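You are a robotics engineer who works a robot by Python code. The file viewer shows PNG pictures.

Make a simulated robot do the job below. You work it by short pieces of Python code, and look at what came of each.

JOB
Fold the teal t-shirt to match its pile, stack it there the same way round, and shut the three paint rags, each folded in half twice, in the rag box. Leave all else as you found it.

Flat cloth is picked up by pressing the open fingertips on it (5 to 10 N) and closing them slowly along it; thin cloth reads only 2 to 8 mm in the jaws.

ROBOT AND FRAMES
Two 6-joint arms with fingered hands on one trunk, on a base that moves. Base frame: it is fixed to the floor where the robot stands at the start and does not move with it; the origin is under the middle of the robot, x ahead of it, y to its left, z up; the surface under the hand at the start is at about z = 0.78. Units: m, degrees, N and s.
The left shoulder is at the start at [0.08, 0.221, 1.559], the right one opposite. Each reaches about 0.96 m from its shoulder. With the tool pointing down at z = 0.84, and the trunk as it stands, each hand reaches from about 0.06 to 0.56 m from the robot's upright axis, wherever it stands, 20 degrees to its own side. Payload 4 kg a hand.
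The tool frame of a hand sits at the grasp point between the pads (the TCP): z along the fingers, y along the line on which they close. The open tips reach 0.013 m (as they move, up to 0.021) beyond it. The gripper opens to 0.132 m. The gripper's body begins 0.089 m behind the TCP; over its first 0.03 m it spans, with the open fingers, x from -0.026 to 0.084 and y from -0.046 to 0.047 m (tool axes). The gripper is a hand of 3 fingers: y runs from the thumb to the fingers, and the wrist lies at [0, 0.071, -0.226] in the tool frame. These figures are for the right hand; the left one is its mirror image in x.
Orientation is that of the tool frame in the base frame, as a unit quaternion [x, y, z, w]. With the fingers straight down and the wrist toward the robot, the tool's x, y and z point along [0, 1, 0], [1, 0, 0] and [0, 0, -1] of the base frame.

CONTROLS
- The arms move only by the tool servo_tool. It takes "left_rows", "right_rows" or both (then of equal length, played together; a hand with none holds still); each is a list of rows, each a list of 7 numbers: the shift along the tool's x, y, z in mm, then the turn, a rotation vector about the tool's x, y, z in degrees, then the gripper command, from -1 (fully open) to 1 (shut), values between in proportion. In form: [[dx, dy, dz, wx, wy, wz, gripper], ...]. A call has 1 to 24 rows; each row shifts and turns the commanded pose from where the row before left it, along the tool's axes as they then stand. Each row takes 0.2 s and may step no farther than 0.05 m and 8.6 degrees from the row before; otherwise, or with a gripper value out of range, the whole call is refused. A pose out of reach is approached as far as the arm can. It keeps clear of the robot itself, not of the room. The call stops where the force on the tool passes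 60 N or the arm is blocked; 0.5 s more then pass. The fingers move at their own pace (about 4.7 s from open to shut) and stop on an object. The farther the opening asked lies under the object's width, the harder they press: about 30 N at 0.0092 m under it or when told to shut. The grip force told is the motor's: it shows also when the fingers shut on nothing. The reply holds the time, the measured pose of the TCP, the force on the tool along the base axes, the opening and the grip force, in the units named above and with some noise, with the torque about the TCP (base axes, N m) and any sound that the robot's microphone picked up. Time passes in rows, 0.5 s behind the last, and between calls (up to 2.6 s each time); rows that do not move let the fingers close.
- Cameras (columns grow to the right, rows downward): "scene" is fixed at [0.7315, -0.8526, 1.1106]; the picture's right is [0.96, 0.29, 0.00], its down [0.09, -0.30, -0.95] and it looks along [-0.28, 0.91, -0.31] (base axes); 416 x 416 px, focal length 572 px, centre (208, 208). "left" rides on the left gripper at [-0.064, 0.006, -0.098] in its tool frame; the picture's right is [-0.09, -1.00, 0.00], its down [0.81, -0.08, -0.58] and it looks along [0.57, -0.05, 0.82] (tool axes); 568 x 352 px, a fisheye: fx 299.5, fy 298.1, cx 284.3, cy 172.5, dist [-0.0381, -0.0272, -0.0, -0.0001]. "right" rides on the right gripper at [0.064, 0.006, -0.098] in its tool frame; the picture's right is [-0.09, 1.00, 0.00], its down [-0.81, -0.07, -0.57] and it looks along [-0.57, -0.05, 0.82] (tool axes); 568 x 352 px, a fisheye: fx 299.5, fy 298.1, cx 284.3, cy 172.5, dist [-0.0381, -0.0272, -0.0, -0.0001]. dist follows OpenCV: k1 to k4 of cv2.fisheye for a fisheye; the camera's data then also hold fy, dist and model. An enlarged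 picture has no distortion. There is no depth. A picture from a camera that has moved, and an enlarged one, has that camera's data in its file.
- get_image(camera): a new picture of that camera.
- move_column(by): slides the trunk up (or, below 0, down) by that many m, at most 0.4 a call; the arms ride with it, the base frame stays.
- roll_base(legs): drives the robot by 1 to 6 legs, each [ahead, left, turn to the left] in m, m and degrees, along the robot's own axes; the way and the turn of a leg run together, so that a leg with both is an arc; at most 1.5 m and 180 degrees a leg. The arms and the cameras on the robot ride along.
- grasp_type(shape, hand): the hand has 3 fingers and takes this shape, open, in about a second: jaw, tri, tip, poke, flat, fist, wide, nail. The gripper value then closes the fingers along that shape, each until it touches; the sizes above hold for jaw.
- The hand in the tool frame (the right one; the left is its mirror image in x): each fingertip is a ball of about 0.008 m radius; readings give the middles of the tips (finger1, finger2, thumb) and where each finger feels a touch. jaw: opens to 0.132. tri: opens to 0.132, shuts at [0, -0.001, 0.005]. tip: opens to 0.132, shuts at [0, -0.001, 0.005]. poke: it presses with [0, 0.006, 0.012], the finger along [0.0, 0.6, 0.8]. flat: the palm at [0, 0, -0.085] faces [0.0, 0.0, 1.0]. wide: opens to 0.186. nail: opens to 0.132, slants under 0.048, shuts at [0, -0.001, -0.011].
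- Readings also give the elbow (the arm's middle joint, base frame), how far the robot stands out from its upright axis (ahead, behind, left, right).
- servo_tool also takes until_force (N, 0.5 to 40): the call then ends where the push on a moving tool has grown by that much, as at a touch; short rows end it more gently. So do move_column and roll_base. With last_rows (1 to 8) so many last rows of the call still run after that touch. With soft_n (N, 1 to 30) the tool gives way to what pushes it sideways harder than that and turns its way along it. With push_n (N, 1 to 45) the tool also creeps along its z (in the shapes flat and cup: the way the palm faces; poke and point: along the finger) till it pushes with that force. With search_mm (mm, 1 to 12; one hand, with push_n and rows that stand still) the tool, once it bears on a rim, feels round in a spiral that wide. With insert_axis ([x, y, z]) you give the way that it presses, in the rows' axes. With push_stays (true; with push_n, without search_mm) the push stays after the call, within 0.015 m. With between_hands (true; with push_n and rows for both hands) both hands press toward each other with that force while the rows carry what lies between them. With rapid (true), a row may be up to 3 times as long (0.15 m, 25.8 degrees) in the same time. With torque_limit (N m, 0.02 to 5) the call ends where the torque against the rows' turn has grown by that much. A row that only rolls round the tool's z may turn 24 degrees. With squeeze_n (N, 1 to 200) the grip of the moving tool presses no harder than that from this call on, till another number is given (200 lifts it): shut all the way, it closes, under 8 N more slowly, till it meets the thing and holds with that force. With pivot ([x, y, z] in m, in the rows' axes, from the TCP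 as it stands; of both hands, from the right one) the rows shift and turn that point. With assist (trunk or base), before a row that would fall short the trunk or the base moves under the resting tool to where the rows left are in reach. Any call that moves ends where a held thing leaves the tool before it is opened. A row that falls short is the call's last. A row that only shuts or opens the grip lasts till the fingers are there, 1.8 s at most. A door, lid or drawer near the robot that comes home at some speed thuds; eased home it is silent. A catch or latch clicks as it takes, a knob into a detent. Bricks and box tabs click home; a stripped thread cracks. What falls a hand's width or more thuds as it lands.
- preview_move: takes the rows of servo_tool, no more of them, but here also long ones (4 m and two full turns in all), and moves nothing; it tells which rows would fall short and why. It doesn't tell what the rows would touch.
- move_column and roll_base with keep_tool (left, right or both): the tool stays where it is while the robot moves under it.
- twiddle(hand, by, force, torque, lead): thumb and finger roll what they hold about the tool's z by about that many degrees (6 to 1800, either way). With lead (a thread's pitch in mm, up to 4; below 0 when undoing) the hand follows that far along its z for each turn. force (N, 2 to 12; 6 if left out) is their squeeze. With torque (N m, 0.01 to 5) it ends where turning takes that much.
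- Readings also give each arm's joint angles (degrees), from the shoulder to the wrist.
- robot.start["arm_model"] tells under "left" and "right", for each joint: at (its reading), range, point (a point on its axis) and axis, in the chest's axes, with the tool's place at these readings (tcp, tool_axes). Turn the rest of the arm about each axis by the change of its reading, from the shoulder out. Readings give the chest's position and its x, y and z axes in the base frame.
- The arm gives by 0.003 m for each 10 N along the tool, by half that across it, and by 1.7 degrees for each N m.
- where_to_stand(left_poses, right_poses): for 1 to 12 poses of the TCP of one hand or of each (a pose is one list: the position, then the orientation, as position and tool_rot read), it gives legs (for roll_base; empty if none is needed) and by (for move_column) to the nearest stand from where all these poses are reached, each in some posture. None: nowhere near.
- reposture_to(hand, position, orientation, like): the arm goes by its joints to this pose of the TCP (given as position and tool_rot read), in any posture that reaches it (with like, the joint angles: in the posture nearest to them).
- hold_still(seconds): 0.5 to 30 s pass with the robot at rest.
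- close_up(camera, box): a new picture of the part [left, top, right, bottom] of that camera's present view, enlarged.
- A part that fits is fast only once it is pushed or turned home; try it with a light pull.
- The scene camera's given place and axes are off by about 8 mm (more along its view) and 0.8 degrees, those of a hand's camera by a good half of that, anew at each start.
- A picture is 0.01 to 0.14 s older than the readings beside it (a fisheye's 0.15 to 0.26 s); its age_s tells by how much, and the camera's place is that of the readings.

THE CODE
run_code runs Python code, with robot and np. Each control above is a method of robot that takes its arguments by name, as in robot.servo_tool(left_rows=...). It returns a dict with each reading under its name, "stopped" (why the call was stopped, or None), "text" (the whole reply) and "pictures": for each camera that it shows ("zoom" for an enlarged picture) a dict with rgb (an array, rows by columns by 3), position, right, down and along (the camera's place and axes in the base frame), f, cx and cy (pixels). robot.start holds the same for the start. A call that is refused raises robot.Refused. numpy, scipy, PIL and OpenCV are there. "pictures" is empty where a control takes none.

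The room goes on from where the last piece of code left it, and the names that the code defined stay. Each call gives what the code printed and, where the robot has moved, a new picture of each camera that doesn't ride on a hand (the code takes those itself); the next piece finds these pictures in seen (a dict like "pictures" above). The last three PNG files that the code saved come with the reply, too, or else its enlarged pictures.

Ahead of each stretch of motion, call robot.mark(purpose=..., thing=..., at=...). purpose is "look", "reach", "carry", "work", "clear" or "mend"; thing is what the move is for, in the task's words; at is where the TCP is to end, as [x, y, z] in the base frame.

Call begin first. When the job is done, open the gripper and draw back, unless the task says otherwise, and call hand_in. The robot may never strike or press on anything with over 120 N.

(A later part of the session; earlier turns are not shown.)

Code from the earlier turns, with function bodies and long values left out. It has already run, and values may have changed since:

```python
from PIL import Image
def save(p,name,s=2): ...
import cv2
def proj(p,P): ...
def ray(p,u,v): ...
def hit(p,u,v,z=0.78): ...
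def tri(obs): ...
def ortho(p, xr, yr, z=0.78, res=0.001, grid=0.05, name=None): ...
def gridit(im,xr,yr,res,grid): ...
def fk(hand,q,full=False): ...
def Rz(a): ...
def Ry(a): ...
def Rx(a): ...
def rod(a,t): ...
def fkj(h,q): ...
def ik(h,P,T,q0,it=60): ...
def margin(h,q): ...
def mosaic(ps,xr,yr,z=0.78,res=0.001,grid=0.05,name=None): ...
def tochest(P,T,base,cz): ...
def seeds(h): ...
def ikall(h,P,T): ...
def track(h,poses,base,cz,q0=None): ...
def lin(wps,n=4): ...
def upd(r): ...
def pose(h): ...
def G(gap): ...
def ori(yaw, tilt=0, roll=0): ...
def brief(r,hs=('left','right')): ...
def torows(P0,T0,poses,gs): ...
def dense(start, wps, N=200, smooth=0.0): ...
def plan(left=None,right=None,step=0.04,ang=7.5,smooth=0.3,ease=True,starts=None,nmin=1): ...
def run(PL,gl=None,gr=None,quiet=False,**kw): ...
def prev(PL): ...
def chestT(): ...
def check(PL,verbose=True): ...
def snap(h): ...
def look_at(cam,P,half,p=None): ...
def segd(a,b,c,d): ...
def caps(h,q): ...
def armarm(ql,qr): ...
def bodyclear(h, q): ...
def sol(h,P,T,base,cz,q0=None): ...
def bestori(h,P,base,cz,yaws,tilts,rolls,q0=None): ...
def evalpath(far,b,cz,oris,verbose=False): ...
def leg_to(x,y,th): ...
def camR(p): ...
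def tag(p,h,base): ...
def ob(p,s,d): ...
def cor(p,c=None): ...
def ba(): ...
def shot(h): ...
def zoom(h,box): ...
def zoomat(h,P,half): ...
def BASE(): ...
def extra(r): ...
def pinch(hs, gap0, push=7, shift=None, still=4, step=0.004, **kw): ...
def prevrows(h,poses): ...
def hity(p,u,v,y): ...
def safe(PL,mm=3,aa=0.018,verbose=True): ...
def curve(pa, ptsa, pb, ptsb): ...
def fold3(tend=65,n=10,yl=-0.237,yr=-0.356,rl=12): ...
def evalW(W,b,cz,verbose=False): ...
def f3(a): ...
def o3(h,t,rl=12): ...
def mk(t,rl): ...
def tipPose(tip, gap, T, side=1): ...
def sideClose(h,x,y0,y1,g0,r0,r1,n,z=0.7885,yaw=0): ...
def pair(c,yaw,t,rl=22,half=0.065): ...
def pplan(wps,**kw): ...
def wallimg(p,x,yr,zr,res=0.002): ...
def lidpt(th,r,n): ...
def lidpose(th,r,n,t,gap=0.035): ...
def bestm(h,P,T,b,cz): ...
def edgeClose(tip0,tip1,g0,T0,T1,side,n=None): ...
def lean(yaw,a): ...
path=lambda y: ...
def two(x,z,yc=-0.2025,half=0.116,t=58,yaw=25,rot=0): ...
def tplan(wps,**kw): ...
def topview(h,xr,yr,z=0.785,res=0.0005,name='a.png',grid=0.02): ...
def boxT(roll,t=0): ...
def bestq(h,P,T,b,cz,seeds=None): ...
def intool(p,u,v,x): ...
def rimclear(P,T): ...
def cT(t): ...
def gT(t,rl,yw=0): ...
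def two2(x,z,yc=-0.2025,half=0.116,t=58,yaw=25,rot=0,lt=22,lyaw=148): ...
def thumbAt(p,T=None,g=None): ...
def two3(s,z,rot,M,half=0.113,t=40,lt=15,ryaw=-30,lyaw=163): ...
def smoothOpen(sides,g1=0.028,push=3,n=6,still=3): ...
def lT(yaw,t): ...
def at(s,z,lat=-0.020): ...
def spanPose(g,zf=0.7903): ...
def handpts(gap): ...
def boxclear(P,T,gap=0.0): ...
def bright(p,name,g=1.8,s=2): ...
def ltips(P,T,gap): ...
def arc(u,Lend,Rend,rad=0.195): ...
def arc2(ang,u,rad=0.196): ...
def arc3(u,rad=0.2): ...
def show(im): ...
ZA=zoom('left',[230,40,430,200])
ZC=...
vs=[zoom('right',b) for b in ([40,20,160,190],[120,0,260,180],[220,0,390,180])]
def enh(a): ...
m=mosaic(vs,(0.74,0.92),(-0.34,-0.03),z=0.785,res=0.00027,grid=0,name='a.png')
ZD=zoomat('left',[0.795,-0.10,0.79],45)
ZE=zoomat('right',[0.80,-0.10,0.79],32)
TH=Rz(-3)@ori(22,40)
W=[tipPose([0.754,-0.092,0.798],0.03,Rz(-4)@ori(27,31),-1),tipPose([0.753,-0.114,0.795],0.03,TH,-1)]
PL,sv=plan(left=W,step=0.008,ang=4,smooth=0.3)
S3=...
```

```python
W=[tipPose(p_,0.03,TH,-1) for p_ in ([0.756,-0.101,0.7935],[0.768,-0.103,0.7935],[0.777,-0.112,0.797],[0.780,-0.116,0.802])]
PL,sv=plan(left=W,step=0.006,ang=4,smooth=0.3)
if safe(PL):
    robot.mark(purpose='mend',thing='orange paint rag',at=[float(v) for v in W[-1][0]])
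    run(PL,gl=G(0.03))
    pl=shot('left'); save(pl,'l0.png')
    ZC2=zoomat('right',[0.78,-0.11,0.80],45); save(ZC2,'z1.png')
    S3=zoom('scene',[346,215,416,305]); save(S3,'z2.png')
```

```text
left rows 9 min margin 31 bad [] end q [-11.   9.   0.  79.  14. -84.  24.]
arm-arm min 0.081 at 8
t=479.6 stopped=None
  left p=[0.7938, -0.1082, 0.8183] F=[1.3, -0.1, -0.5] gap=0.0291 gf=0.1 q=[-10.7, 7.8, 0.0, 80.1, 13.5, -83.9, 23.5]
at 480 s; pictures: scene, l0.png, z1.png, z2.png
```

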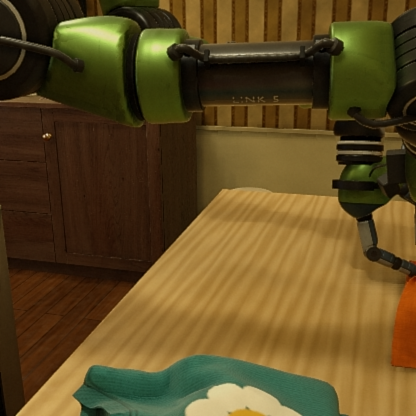

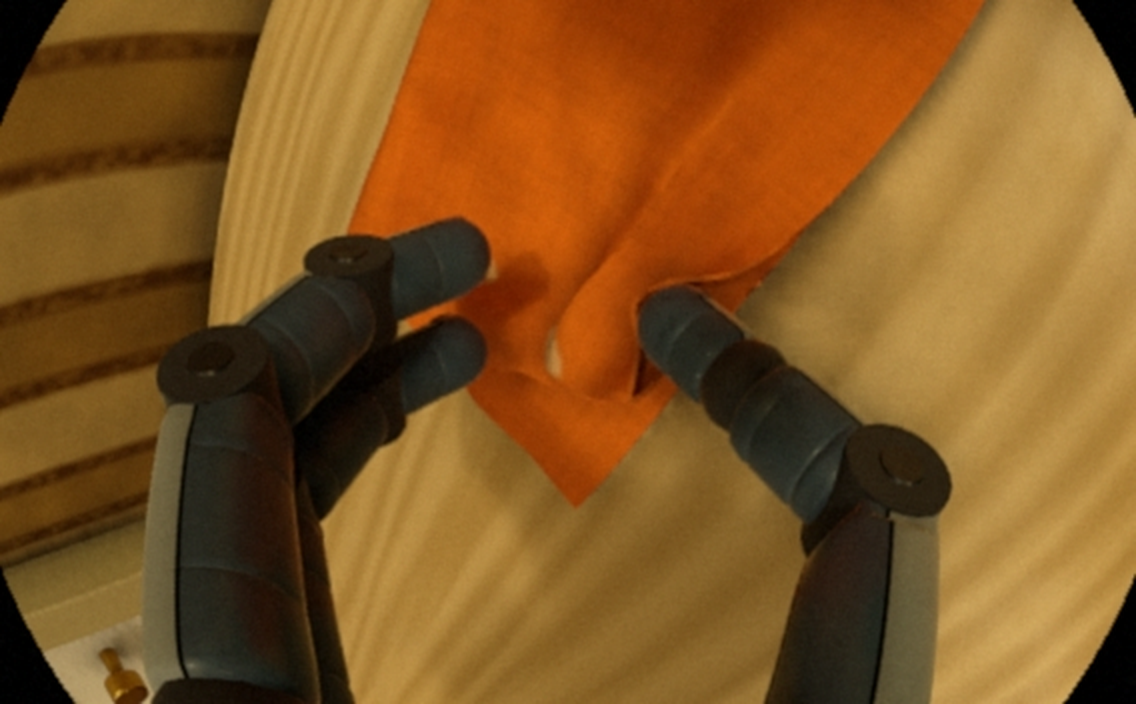

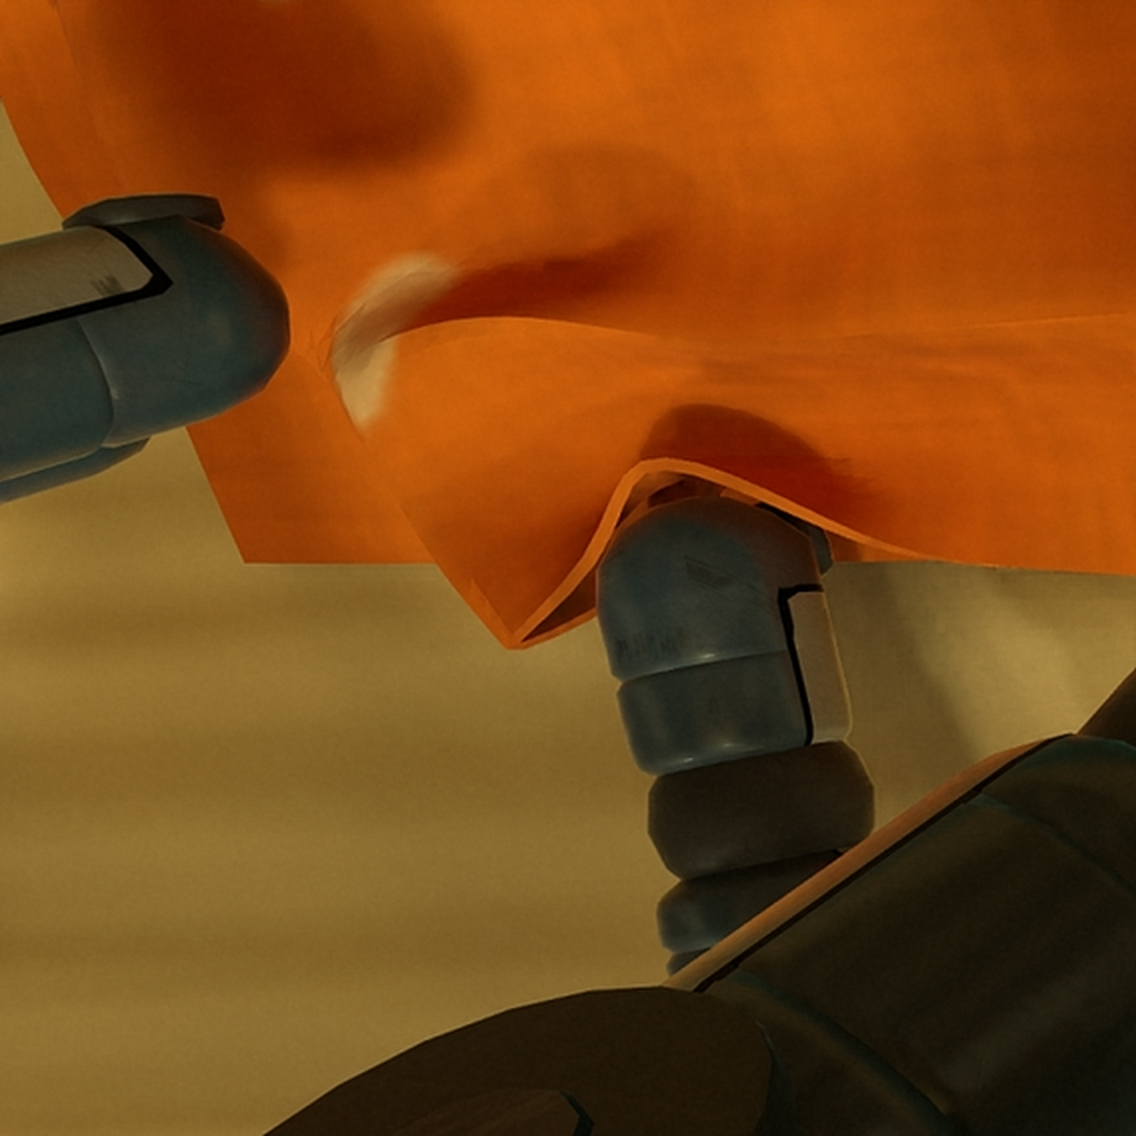

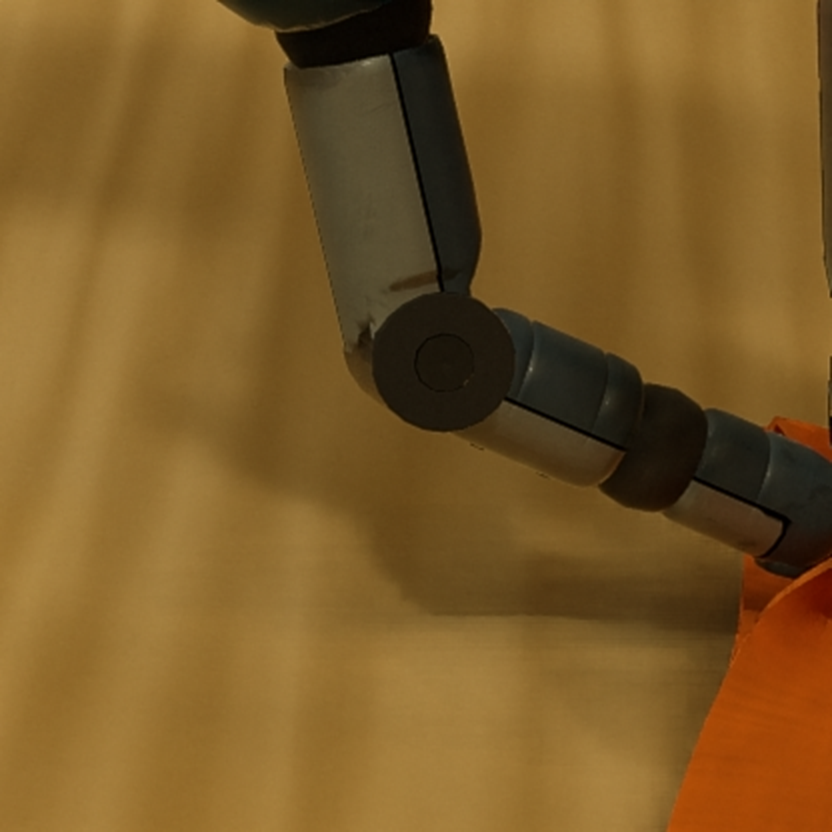

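```python
ZD=zoom('left',[285,115,405,215]); bright(ZD,'z1.png',g=1.2)
ZE=zoomat('right',[0.783,-0.115,0.803],20); bright(ZE,'z2.png',g=1.2)
```

```text
at 480 s; pictures: z1.png, z2.png
```

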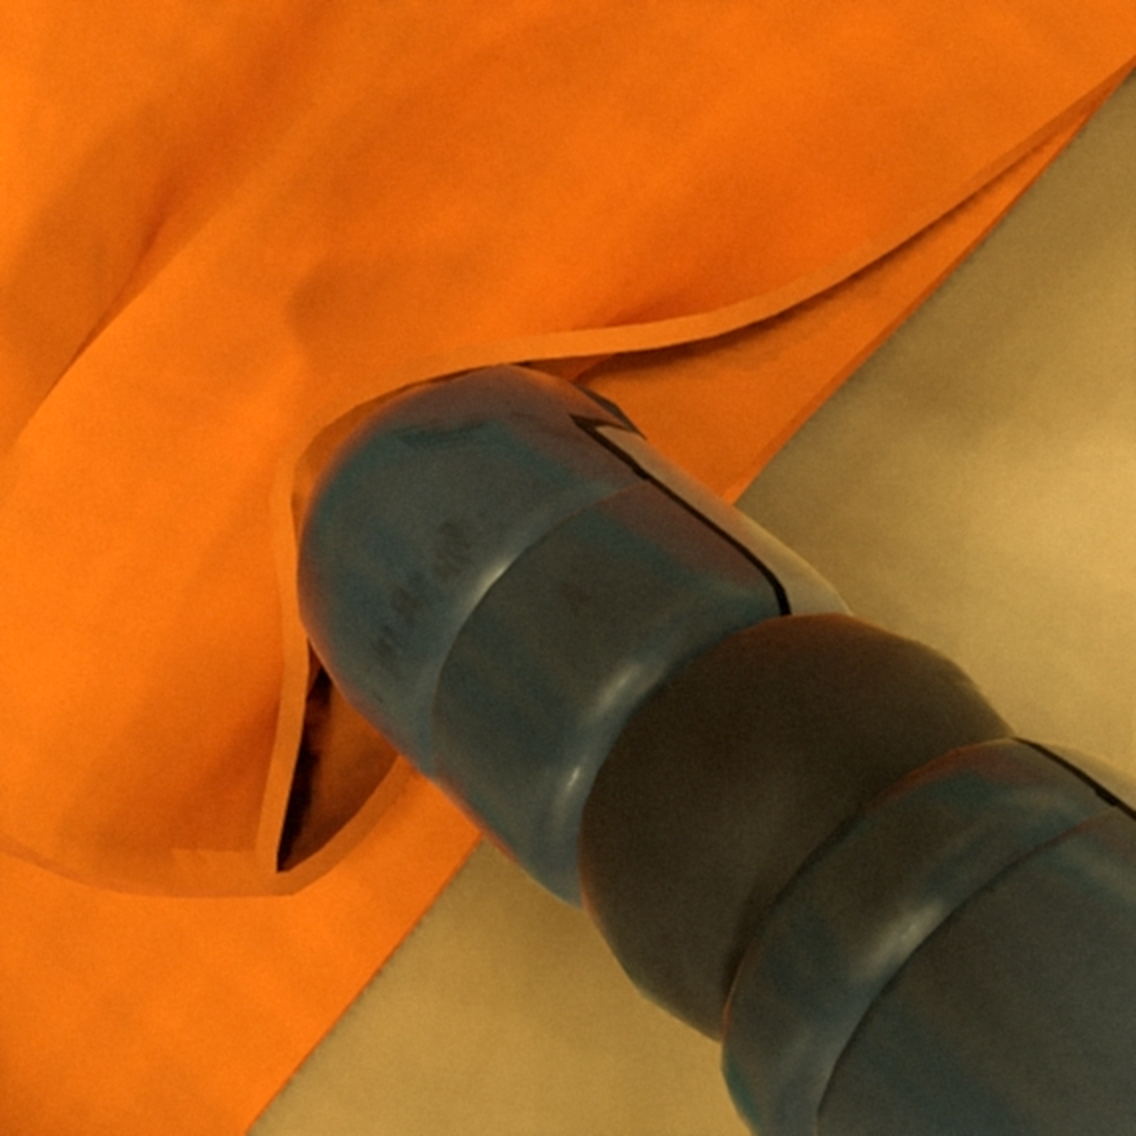

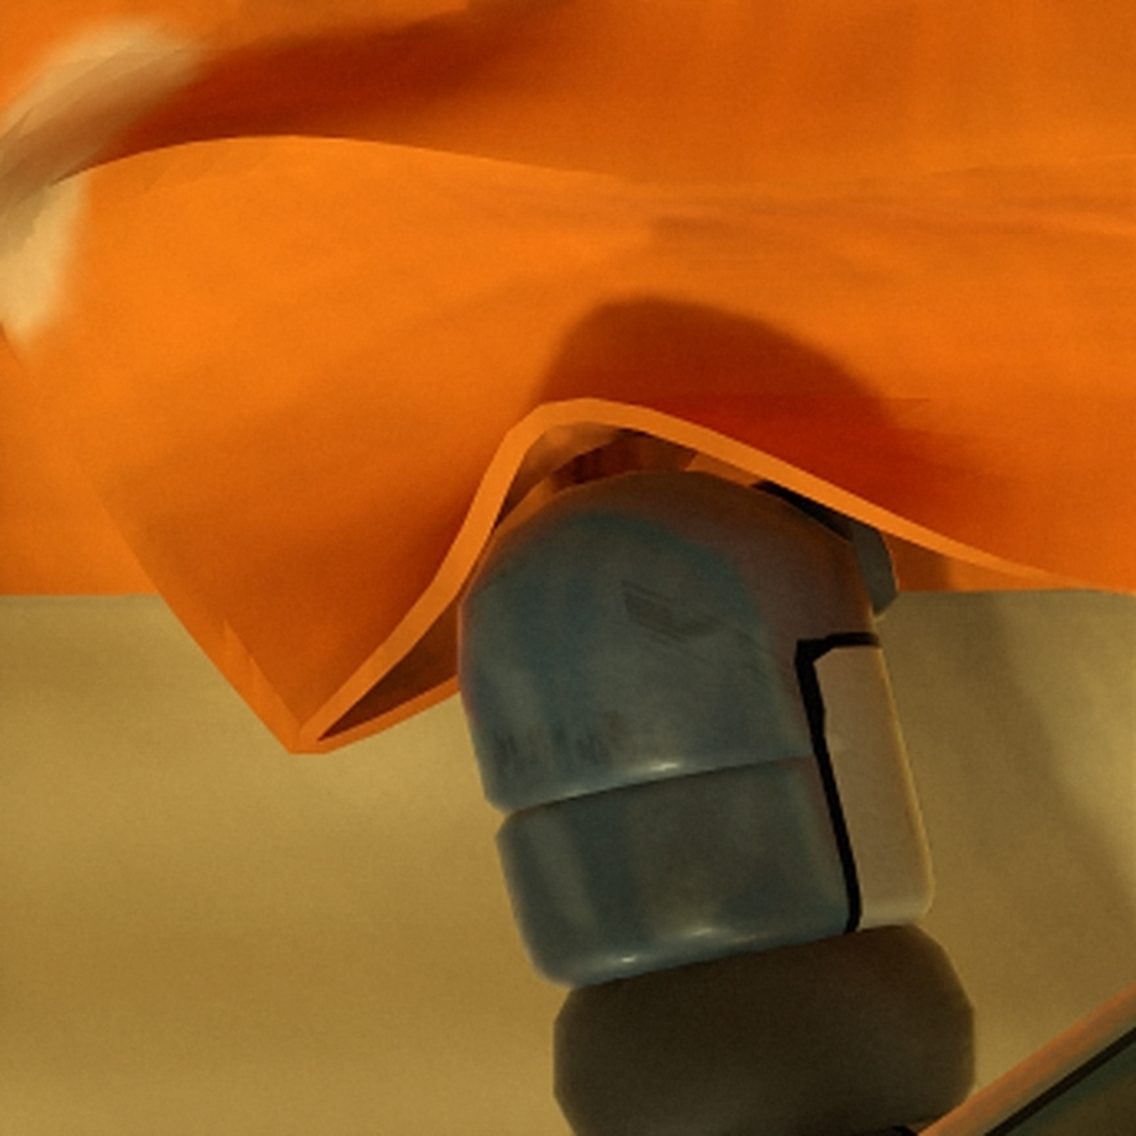

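```python
PLr,sv=plan(right=[(np.array([0.805,-0.262,0.803]),ori(-93,4,0))],step=0.016,ang=4)
if safe(PLr):
    robot.mark(purpose='mend',thing='orange paint rag',at=[0.805,-0.262,0.797])
    run(PLr,gr=G(0.04))
    r=upd(robot.servo_tool(right_rows=[[0,0,0,0,0,0,G(0.04)]]*5,push_n=3)); brief(r,['right'])
    W=[tipPose(p_,0.03,TH,-1) for p_ in ([0.790,-0.116,0.806],[0.800,-0.112,0.807])]
    PL,sv=plan(left=W,step=0.006,ang=4,smooth=0.3)
    if safe(PL):
        robot.mark(purpose='mend',thing='orange paint rag',at=[float(v) for v in W[-1][0]])
        run(PL,gl=G(0.03))
        pl=shot('left'); save(pl,'l0.png')
        ZC2=zoomat('right',[0.79,-0.11,0.80],55); save(ZC2,'z1.png')
```

```text
right rows 5 min margin 39 bad [] end q [-12.  25.   0.  55.  41. -70.  92.]
arm-arm min 0.065 at 4
t=481.1 stopped=None
  right p=[0.8048, -0.2615, 0.8034] F=[-0.4, -0.7, 0.4] gap=0.0391 gf=0.0 q=[-11.6, 24.0, 0.0, 56.5, 41.1, -70.1, 92.4]
t=482.5 stopped=None
  right p=[0.8061, -0.2618, 0.7984] F=[0.4, -1.1, 0.7] gap=0.0391 gf=0.1 q=[-11.6, 24.5, 0.0, 54.7, 41.4, -69.2, 91.4]
left rows 5 min margin 31 bad [] end q [-10.  11.   0.  76.  14. -84.  23.]
arm-arm min 0.057 at 3
t=484.1 stopped=None
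  left p=[0.8139, -0.1043, 0.8237] F=[0.9, -1.0, 0.1] gap=0.0291 gf=0.0 q=[-9.8, 10.8, 0.0, 77.3, 13.5, -84.2, 23.1]
at 484 s; pictures: scene, l0.png, z1.png
```

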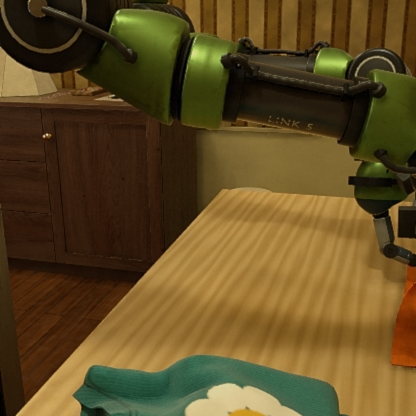

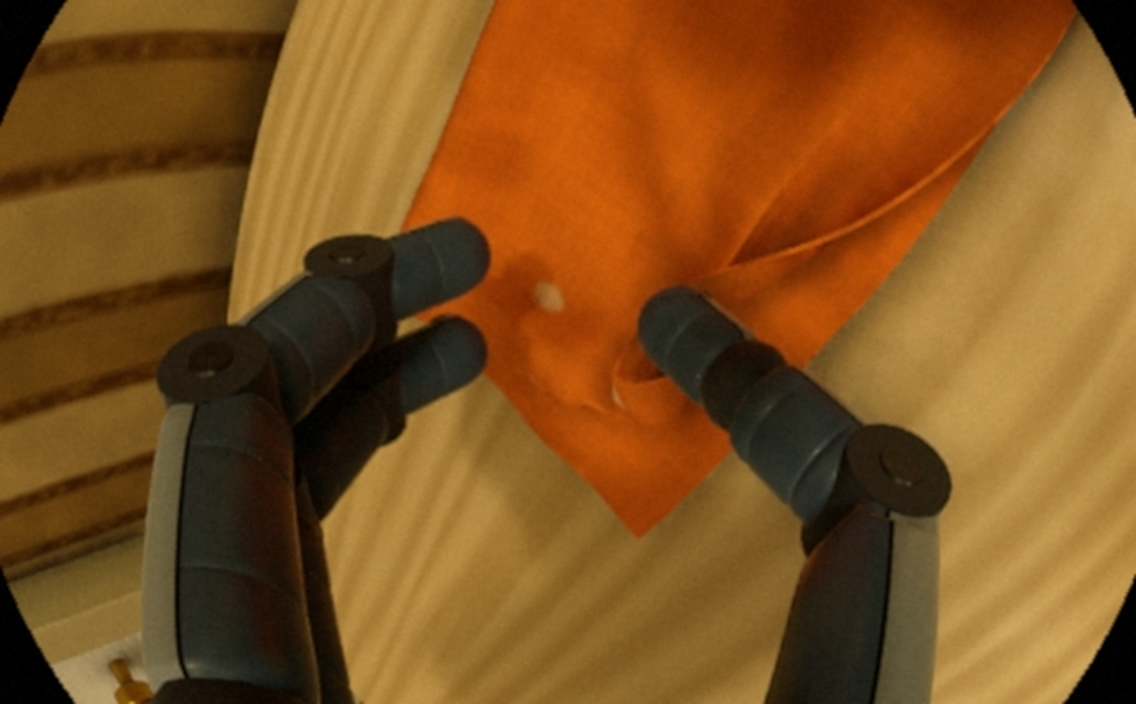

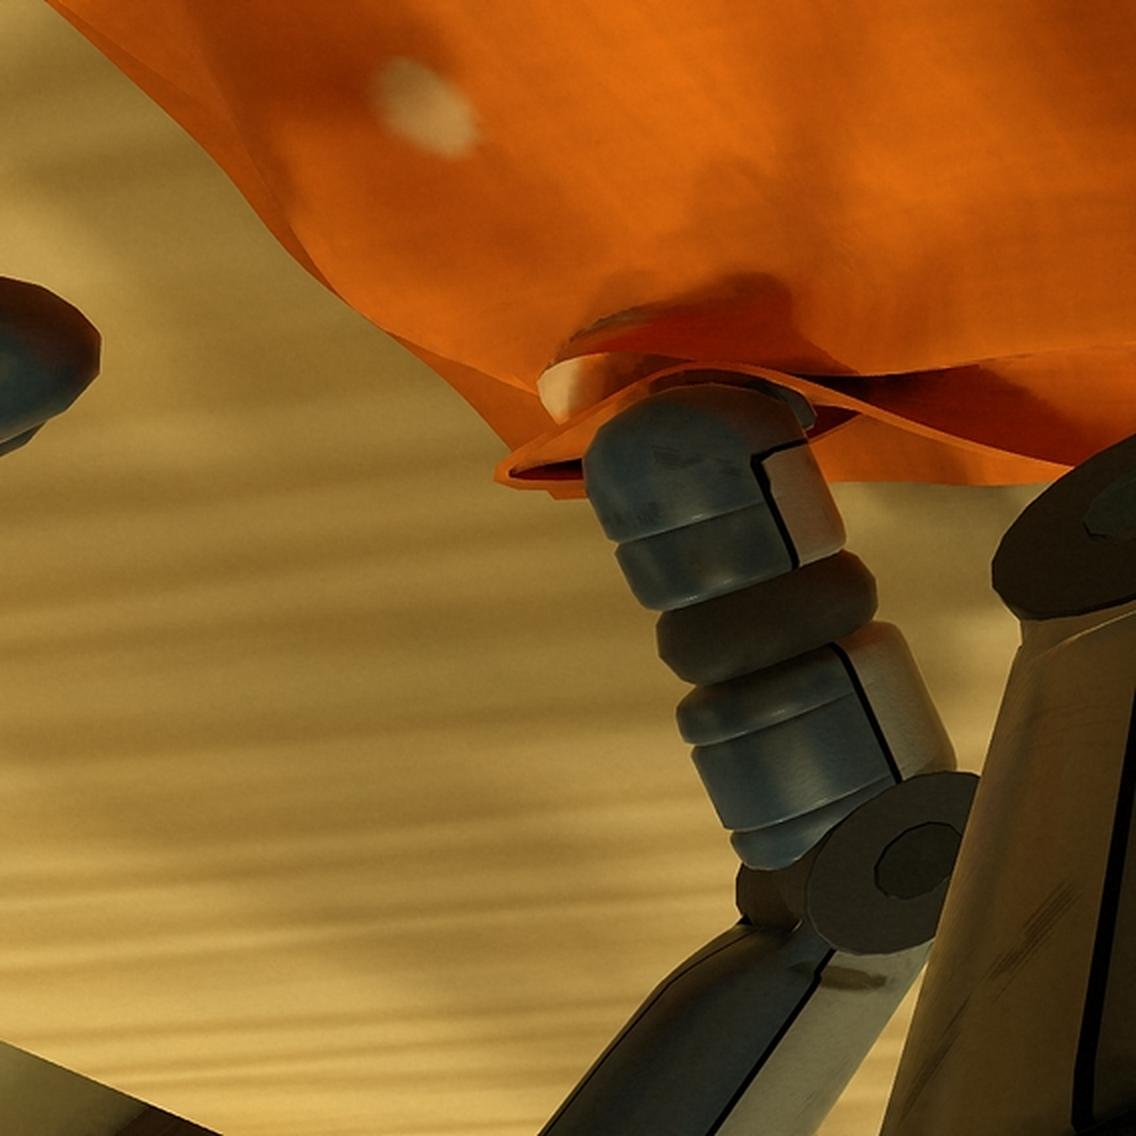

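```python
ZD=zoom('left',[275,110,405,225]); bright(ZD,'z1.png',g=1.2)
ZE=zoomat('right',[0.803,-0.112,0.803],28); bright(ZE,'z2.png',g=1.3)
```

```text
at 484 s; pictures: z1.png, z2.png
```

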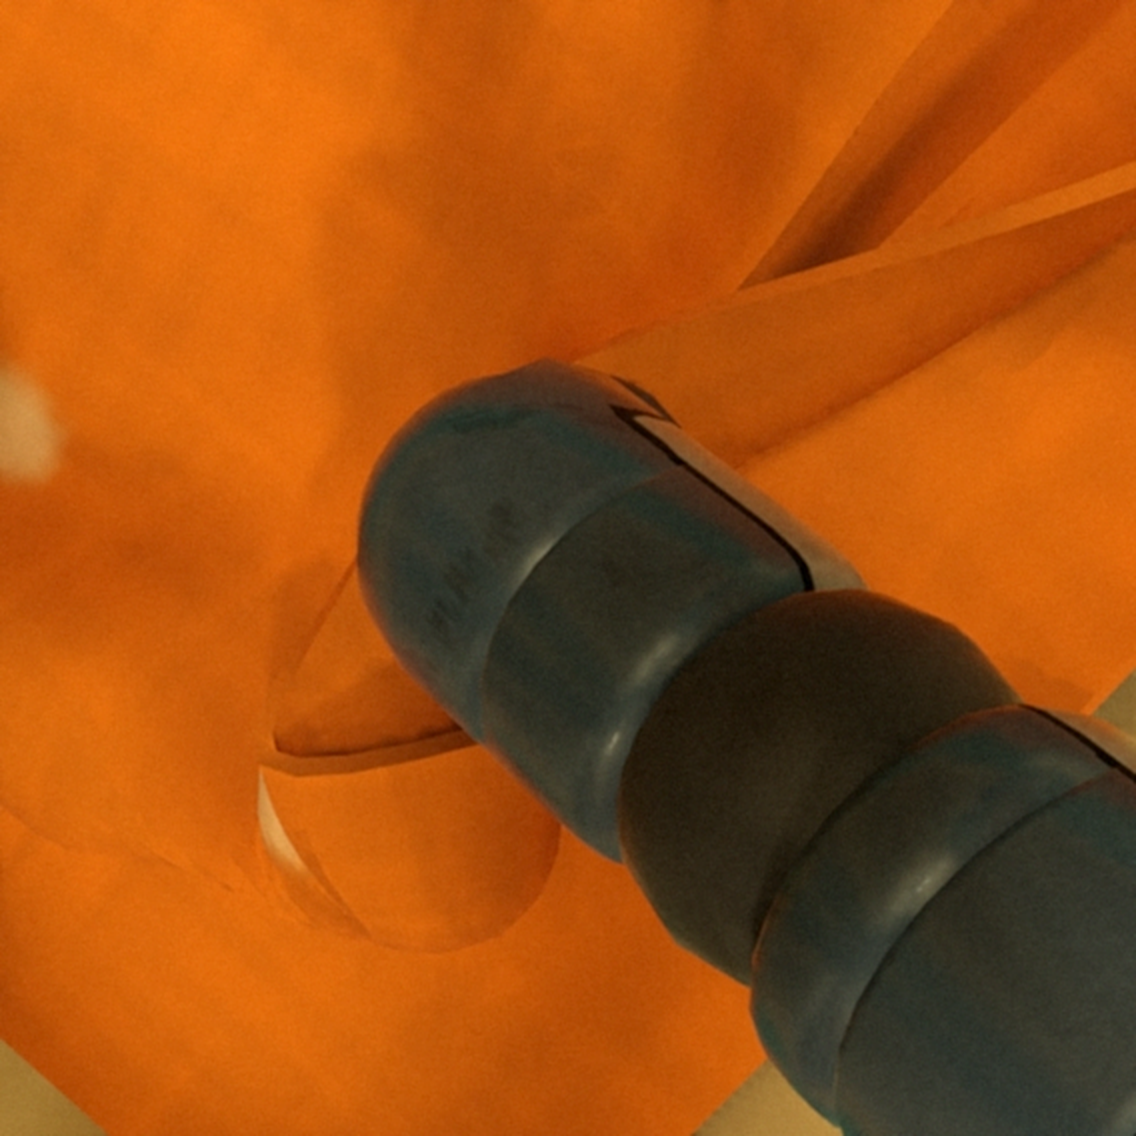

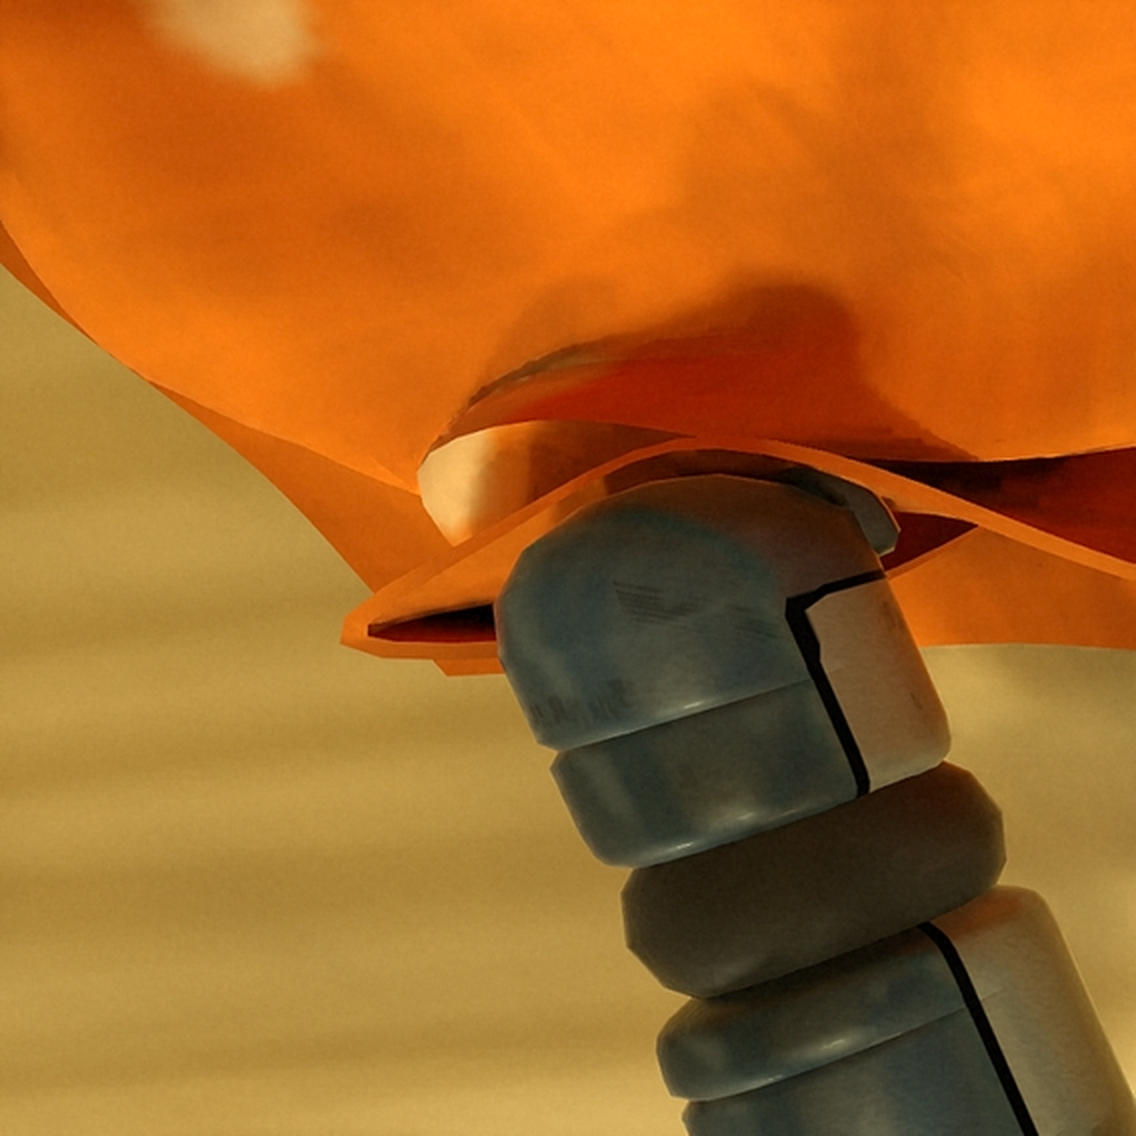

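```python
print(tri([(ZD,275/2,757/2),(ZE,345/2,635/2)]))
TH2=Rz(-3)@ori(18,32)
W=[tipPose([0.799,-0.114,0.797],0.03,TH2,-1)]
PL,sv=plan(left=W,step=0.004,ang=3,ease=False)
if safe(PL):
    robot.mark(purpose='mend',thing='orange paint rag',at=[float(v) for v in W[-1][0]])
    run(PL,gl=G(0.03))
    ZD=zoom('left',[255,90,425,235]); bright(ZD,'z1.png',g=1.2)
    ZE=zoomat('right',[0.803,-0.112,0.803],32); bright(ZE,'z2.png',g=1.3)
```

```text
(array([ 0.8036, -0.0955,  0.8125]), [0.0006420672084504839, 0.0006420672084504449])
left rows 4 min margin 25 bad [] end q [-10.  17.   0.  68.  12. -90.  22.]
arm-arm min 0.048 at 3
t=485.4 stopped=None
  left p=[0.8153, -0.1078, 0.8124] F=[1.1, -0.2, 0.0] gap=0.029 gf=0.1 q=[-10.2, 16.8, 0.0, 69.2, 12.2, -91.2, 21.4]
at 485 s; pictures: scene, z1.png, z2.png
```

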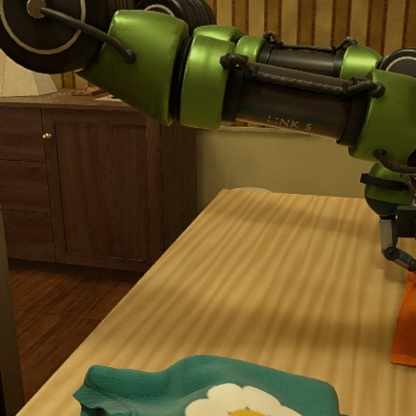

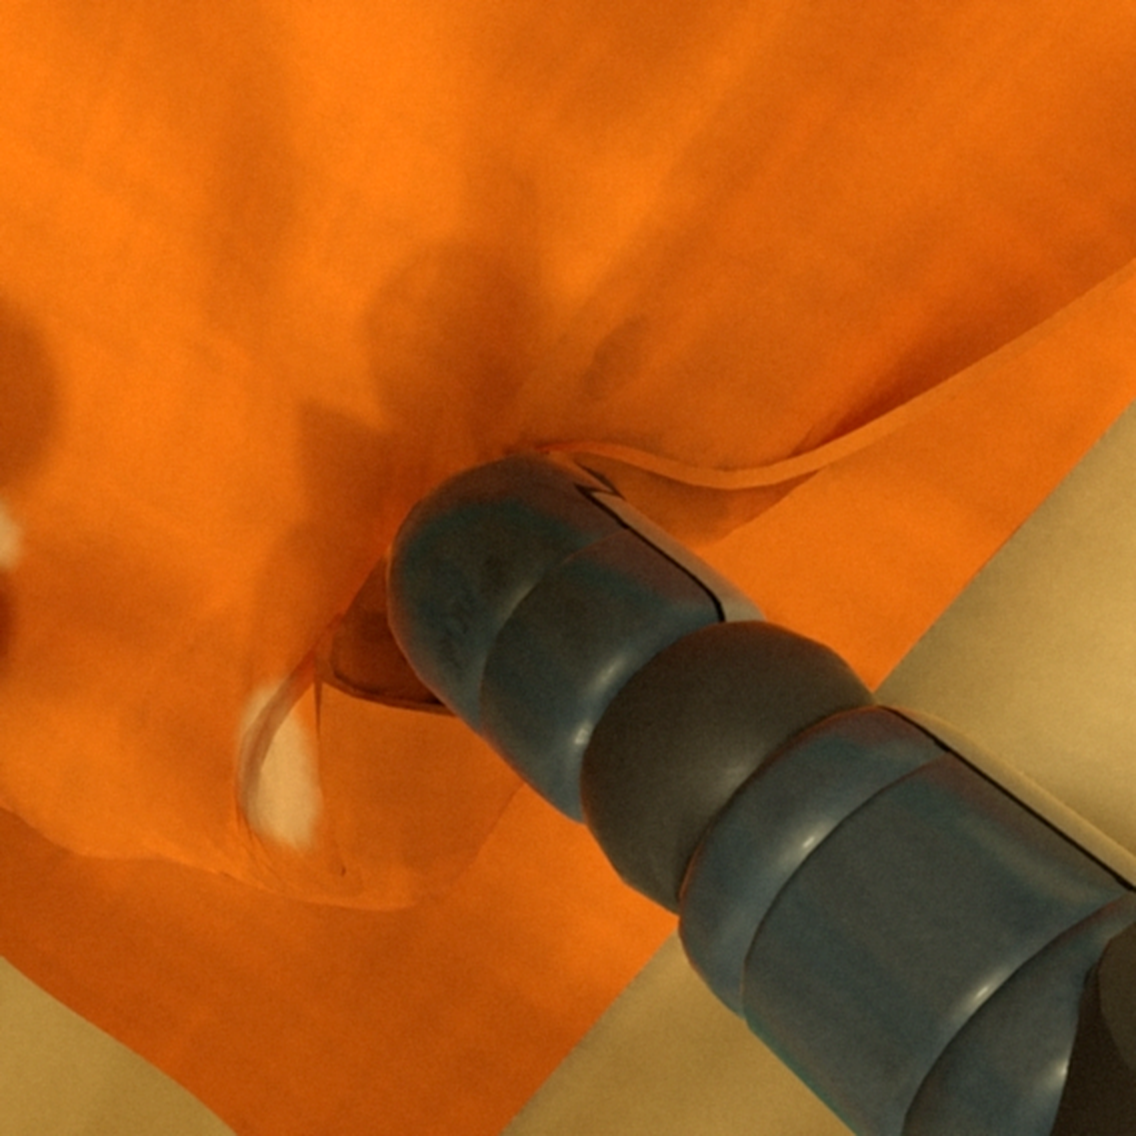

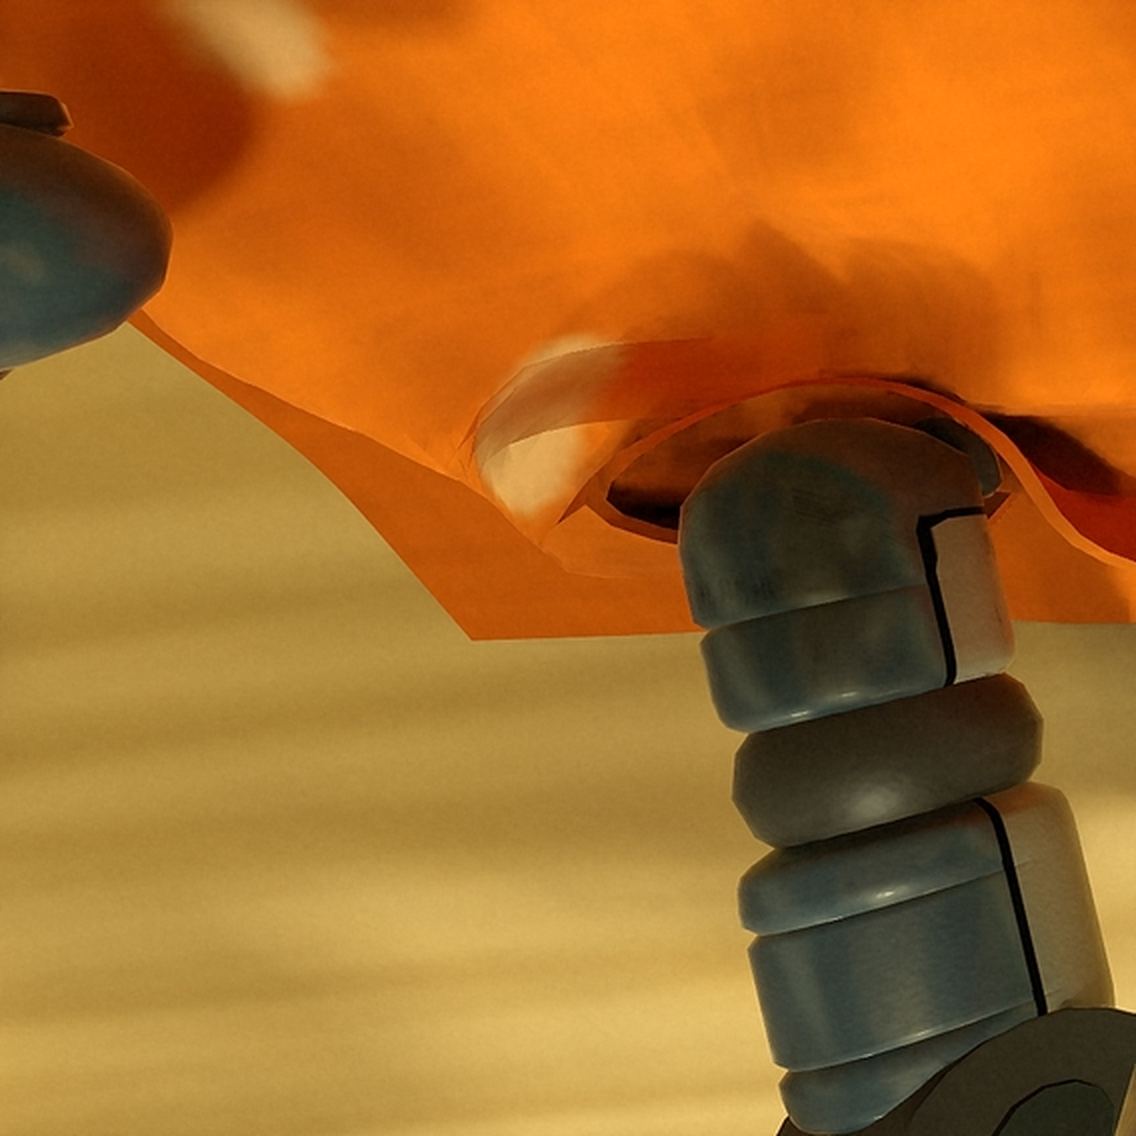

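```python
TH3=Rz(-22)@ori(20,38)
W=[tipPose([0.795,-0.113,0.812],0.03,TH2,-1),tipPose([0.770,-0.100,0.818],0.034,Rz(-10)@ori(20,36),-1),tipPose([0.752,-0.078,0.806],0.04,TH3,-1)]
PL,sv=plan(left=W,step=0.009,ang=4,smooth=0.3)
if safe(PL):
    robot.mark(purpose='mend',thing='orange paint rag',at=[float(v) for v in W[-1][0]])
    run(PL,gl=[G(0.03+0.01*max(0,(s-1)/2)) for s in sv])
    pl=shot('left'); save(pl,'l0.png')
    ZD=zoomat('left',[0.79,-0.10,0.795],70); bright(ZD,'z1.png',g=1.2)
    ZE=zoomat('right',[0.79,-0.10,0.80],40); bright(ZE,'z2.png',g=1.3)
```

```text
left rows 9 min margin 21 bad [] end q [ -3.   7.   0.  83.  12. -94.  -3.]
arm-arm min 0.048 at 0
t=487.7 stopped=None
  left p=[0.7727, -0.0759, 0.8245] F=[1.1, -0.4, 0.0] gap=0.0379 gf=0.1 q=[-3.3, 6.7, 0.0, 83.3, 12.0, -94.1, -2.3]
at 488 s; pictures: scene, l0.png, z1.png, z2.png
```

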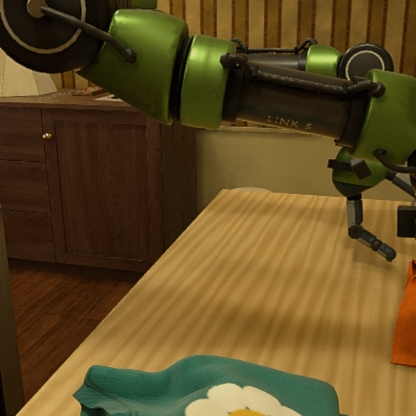

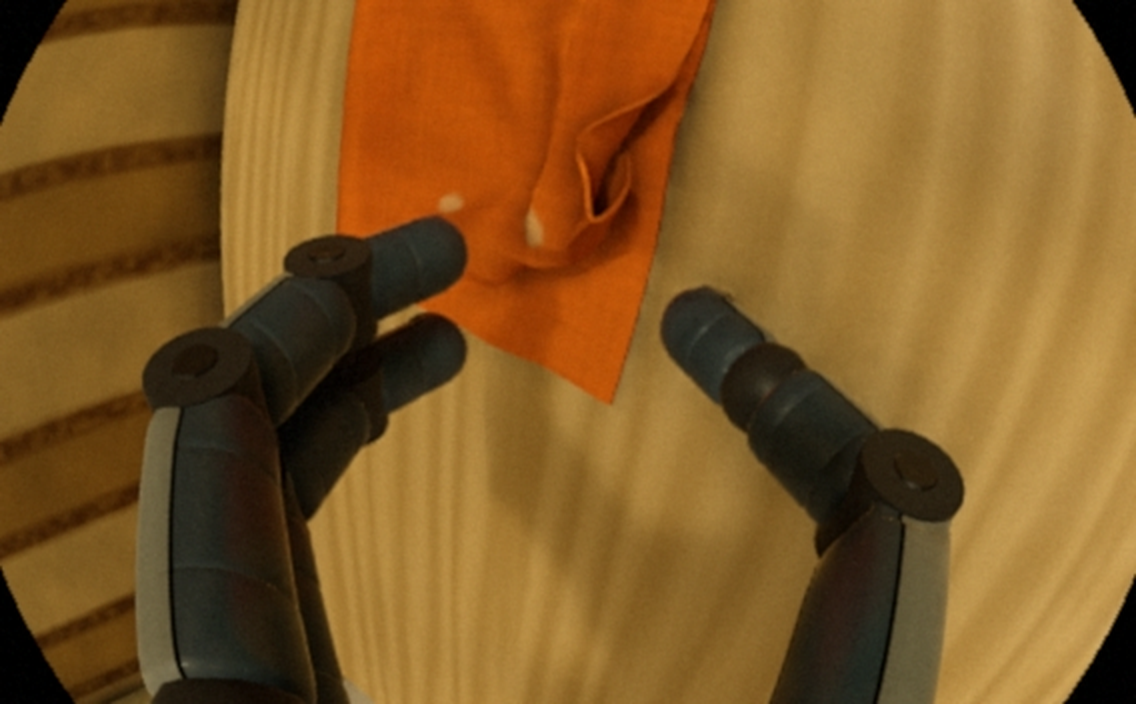

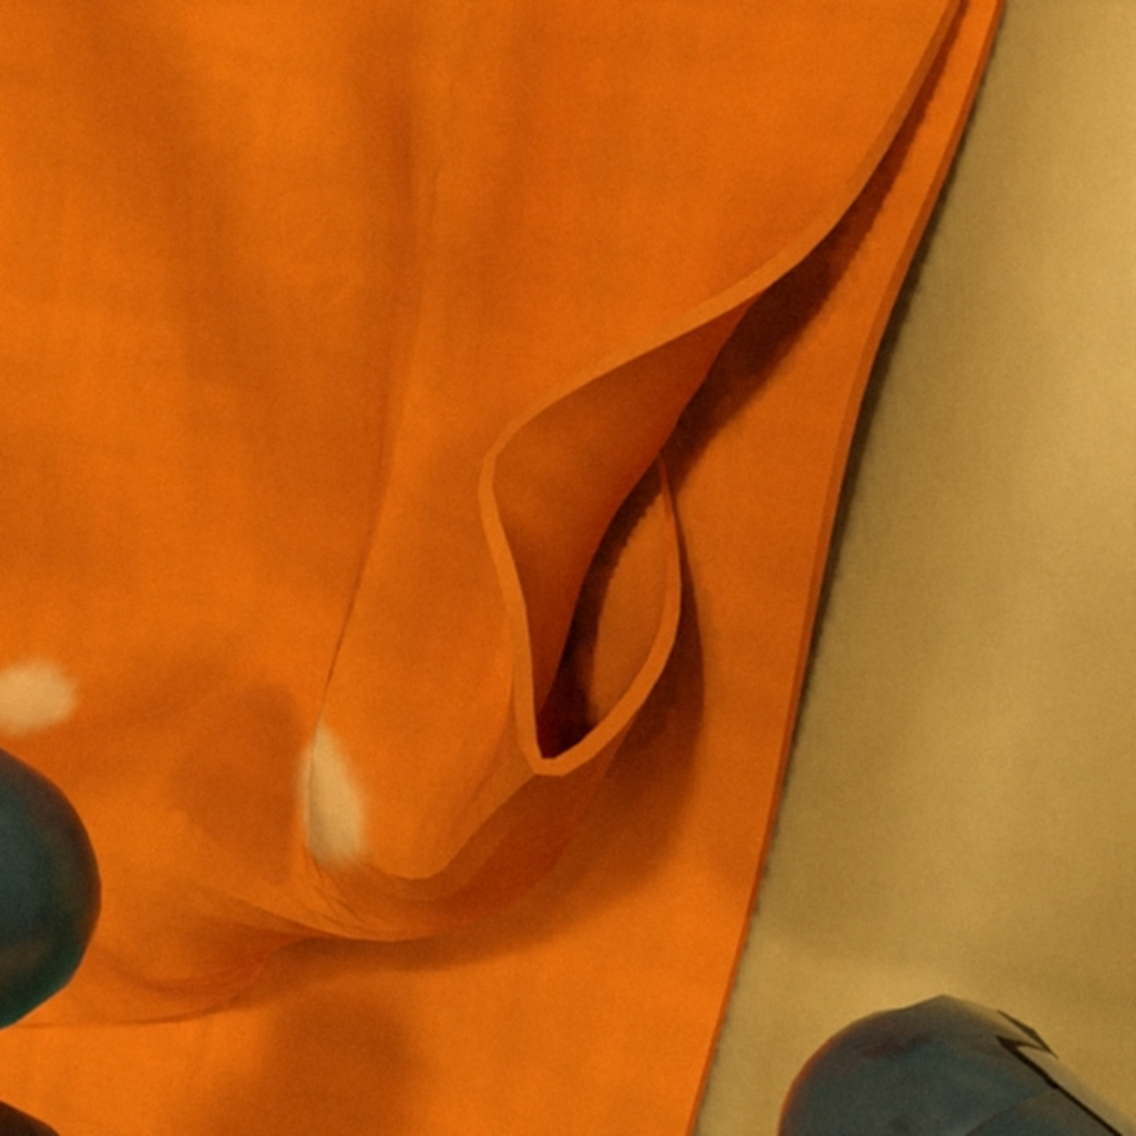

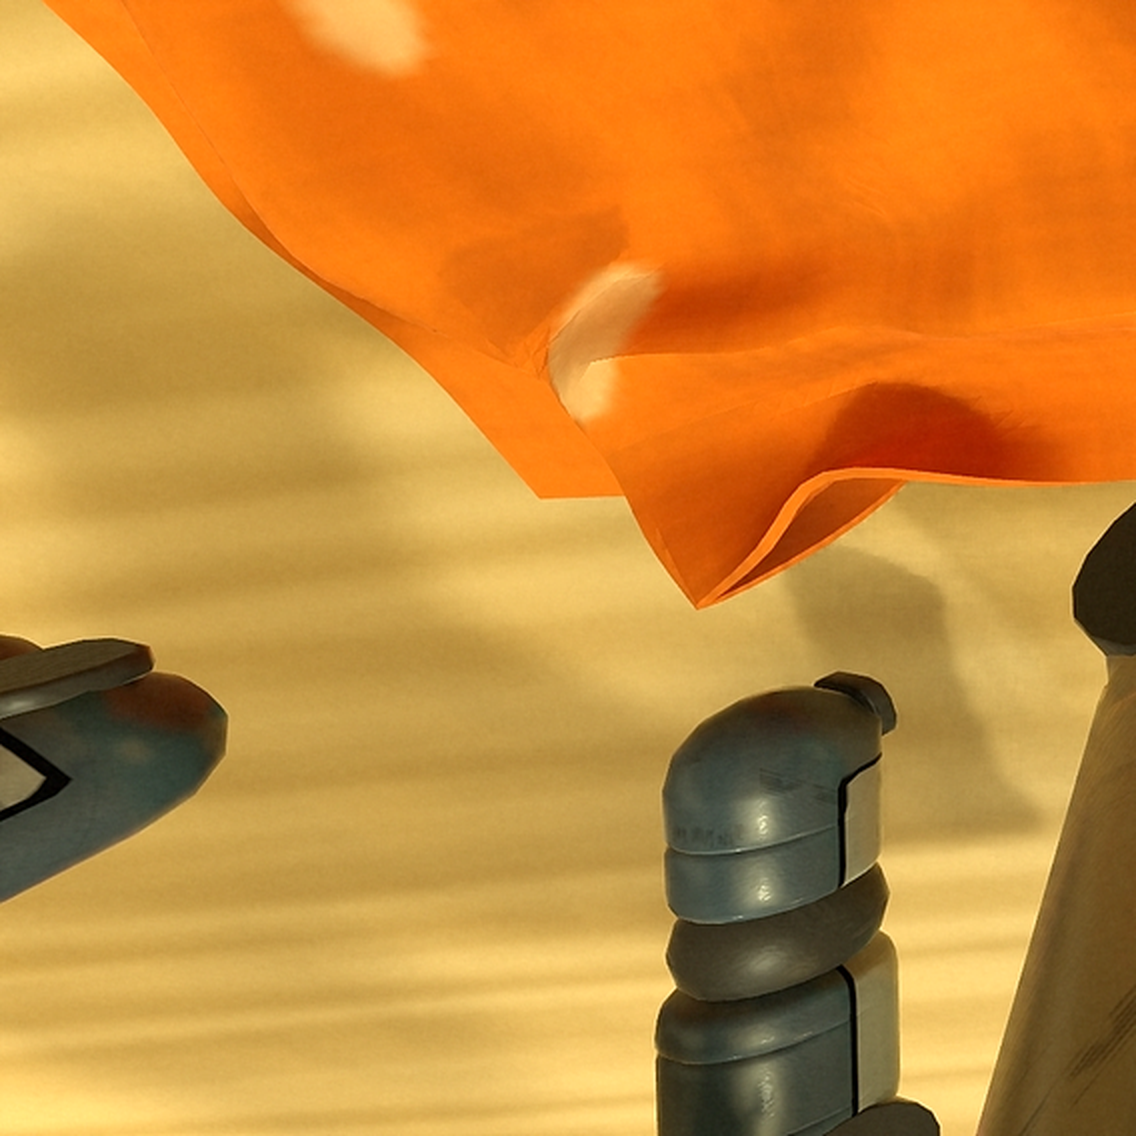

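```python
print('tip',tri([(ZD,548/2,768/2),(ZE,698/2,607/2)]))
S3=zoom('scene',[376,235,416,305]); save(S3,'z2.png')
hemE=[(u/2,v/2) for u,v in [(698,607),(745,565),(775,520),(805,485),(835,471),(890,470),(980,479),(1060,481),(1135,478)]]
print('top hem'); curve(ZD,[(u/2,v/2) for u,v in [(520,660),(500,550),(487,470),(530,410),(620,360),(750,290),(840,205)]],ZE,hemE)
print('flap hem'); curve(ZD,[(u/2,v/2) for u,v in [(620,715),(668,630),(672,530),(660,460)]],ZE,[(u/2,v/2) for u,v in [(698,607),(760,580),(830,540),(870,512),(903,487)]])
for z in (0.785,0.795,0.805): print(z,[hit(ZD,u/2,v/2,z).round(3) for u,v in [(487,470),(620,360),(750,290),(660,460),(380,500)]])
```

```text
tip (array([ 0.7806, -0.0941,  0.808 ]), [0.0003511449755837771, 0.0003511449755836873])
top hem
[ 0.7829 -0.0999  0.8099] 0.0
[ 0.7859 -0.1057  0.8089] 0.0
[ 0.7902 -0.1098  0.8048] 0.0
[ 0.7908 -0.1134  0.8   ] 0.0
[ 0.7867 -0.1171  0.7967] 0.0001
[ 0.7811 -0.1219  0.7924] 0.0001
[ 0.7776 -0.1275  0.7891] 0.0001
flap hem
[ 0.7797 -0.0969  0.8026] 0.0
[ 0.7808 -0.1018  0.796 ] 0.0
[ 0.7832 -0.1074  0.7936] 0.0002
[ 0.7843 -0.1112  0.7955] 0.0008
0.785 [array([ 0.803, -0.109,  0.785]), array([ 0.794, -0.117,  0.785]), array([ 0.785, -0.122,  0.785]), array([ 0.789, -0.111,  0.785]), array([ 0.812, -0.105,  0.785])]
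0.795 [array([ 0.797, -0.109,  0.795]), array([ 0.788, -0.117,  0.795]), array([ 0.78 , -0.122,  0.795]), array([ 0.784, -0.112,  0.795]), array([ 0.805, -0.106,  0.795])]
0.805 [array([ 0.79 , -0.11 ,  0.805]), array([ 0.782, -0.117,  0.805]), array([ 0.775, -0.121,  0.805]), array([ 0.778, -0.112,  0.805]), array([ 0.798, -0.107,  0.805])]
at 488 s; pictures: z2.png
```

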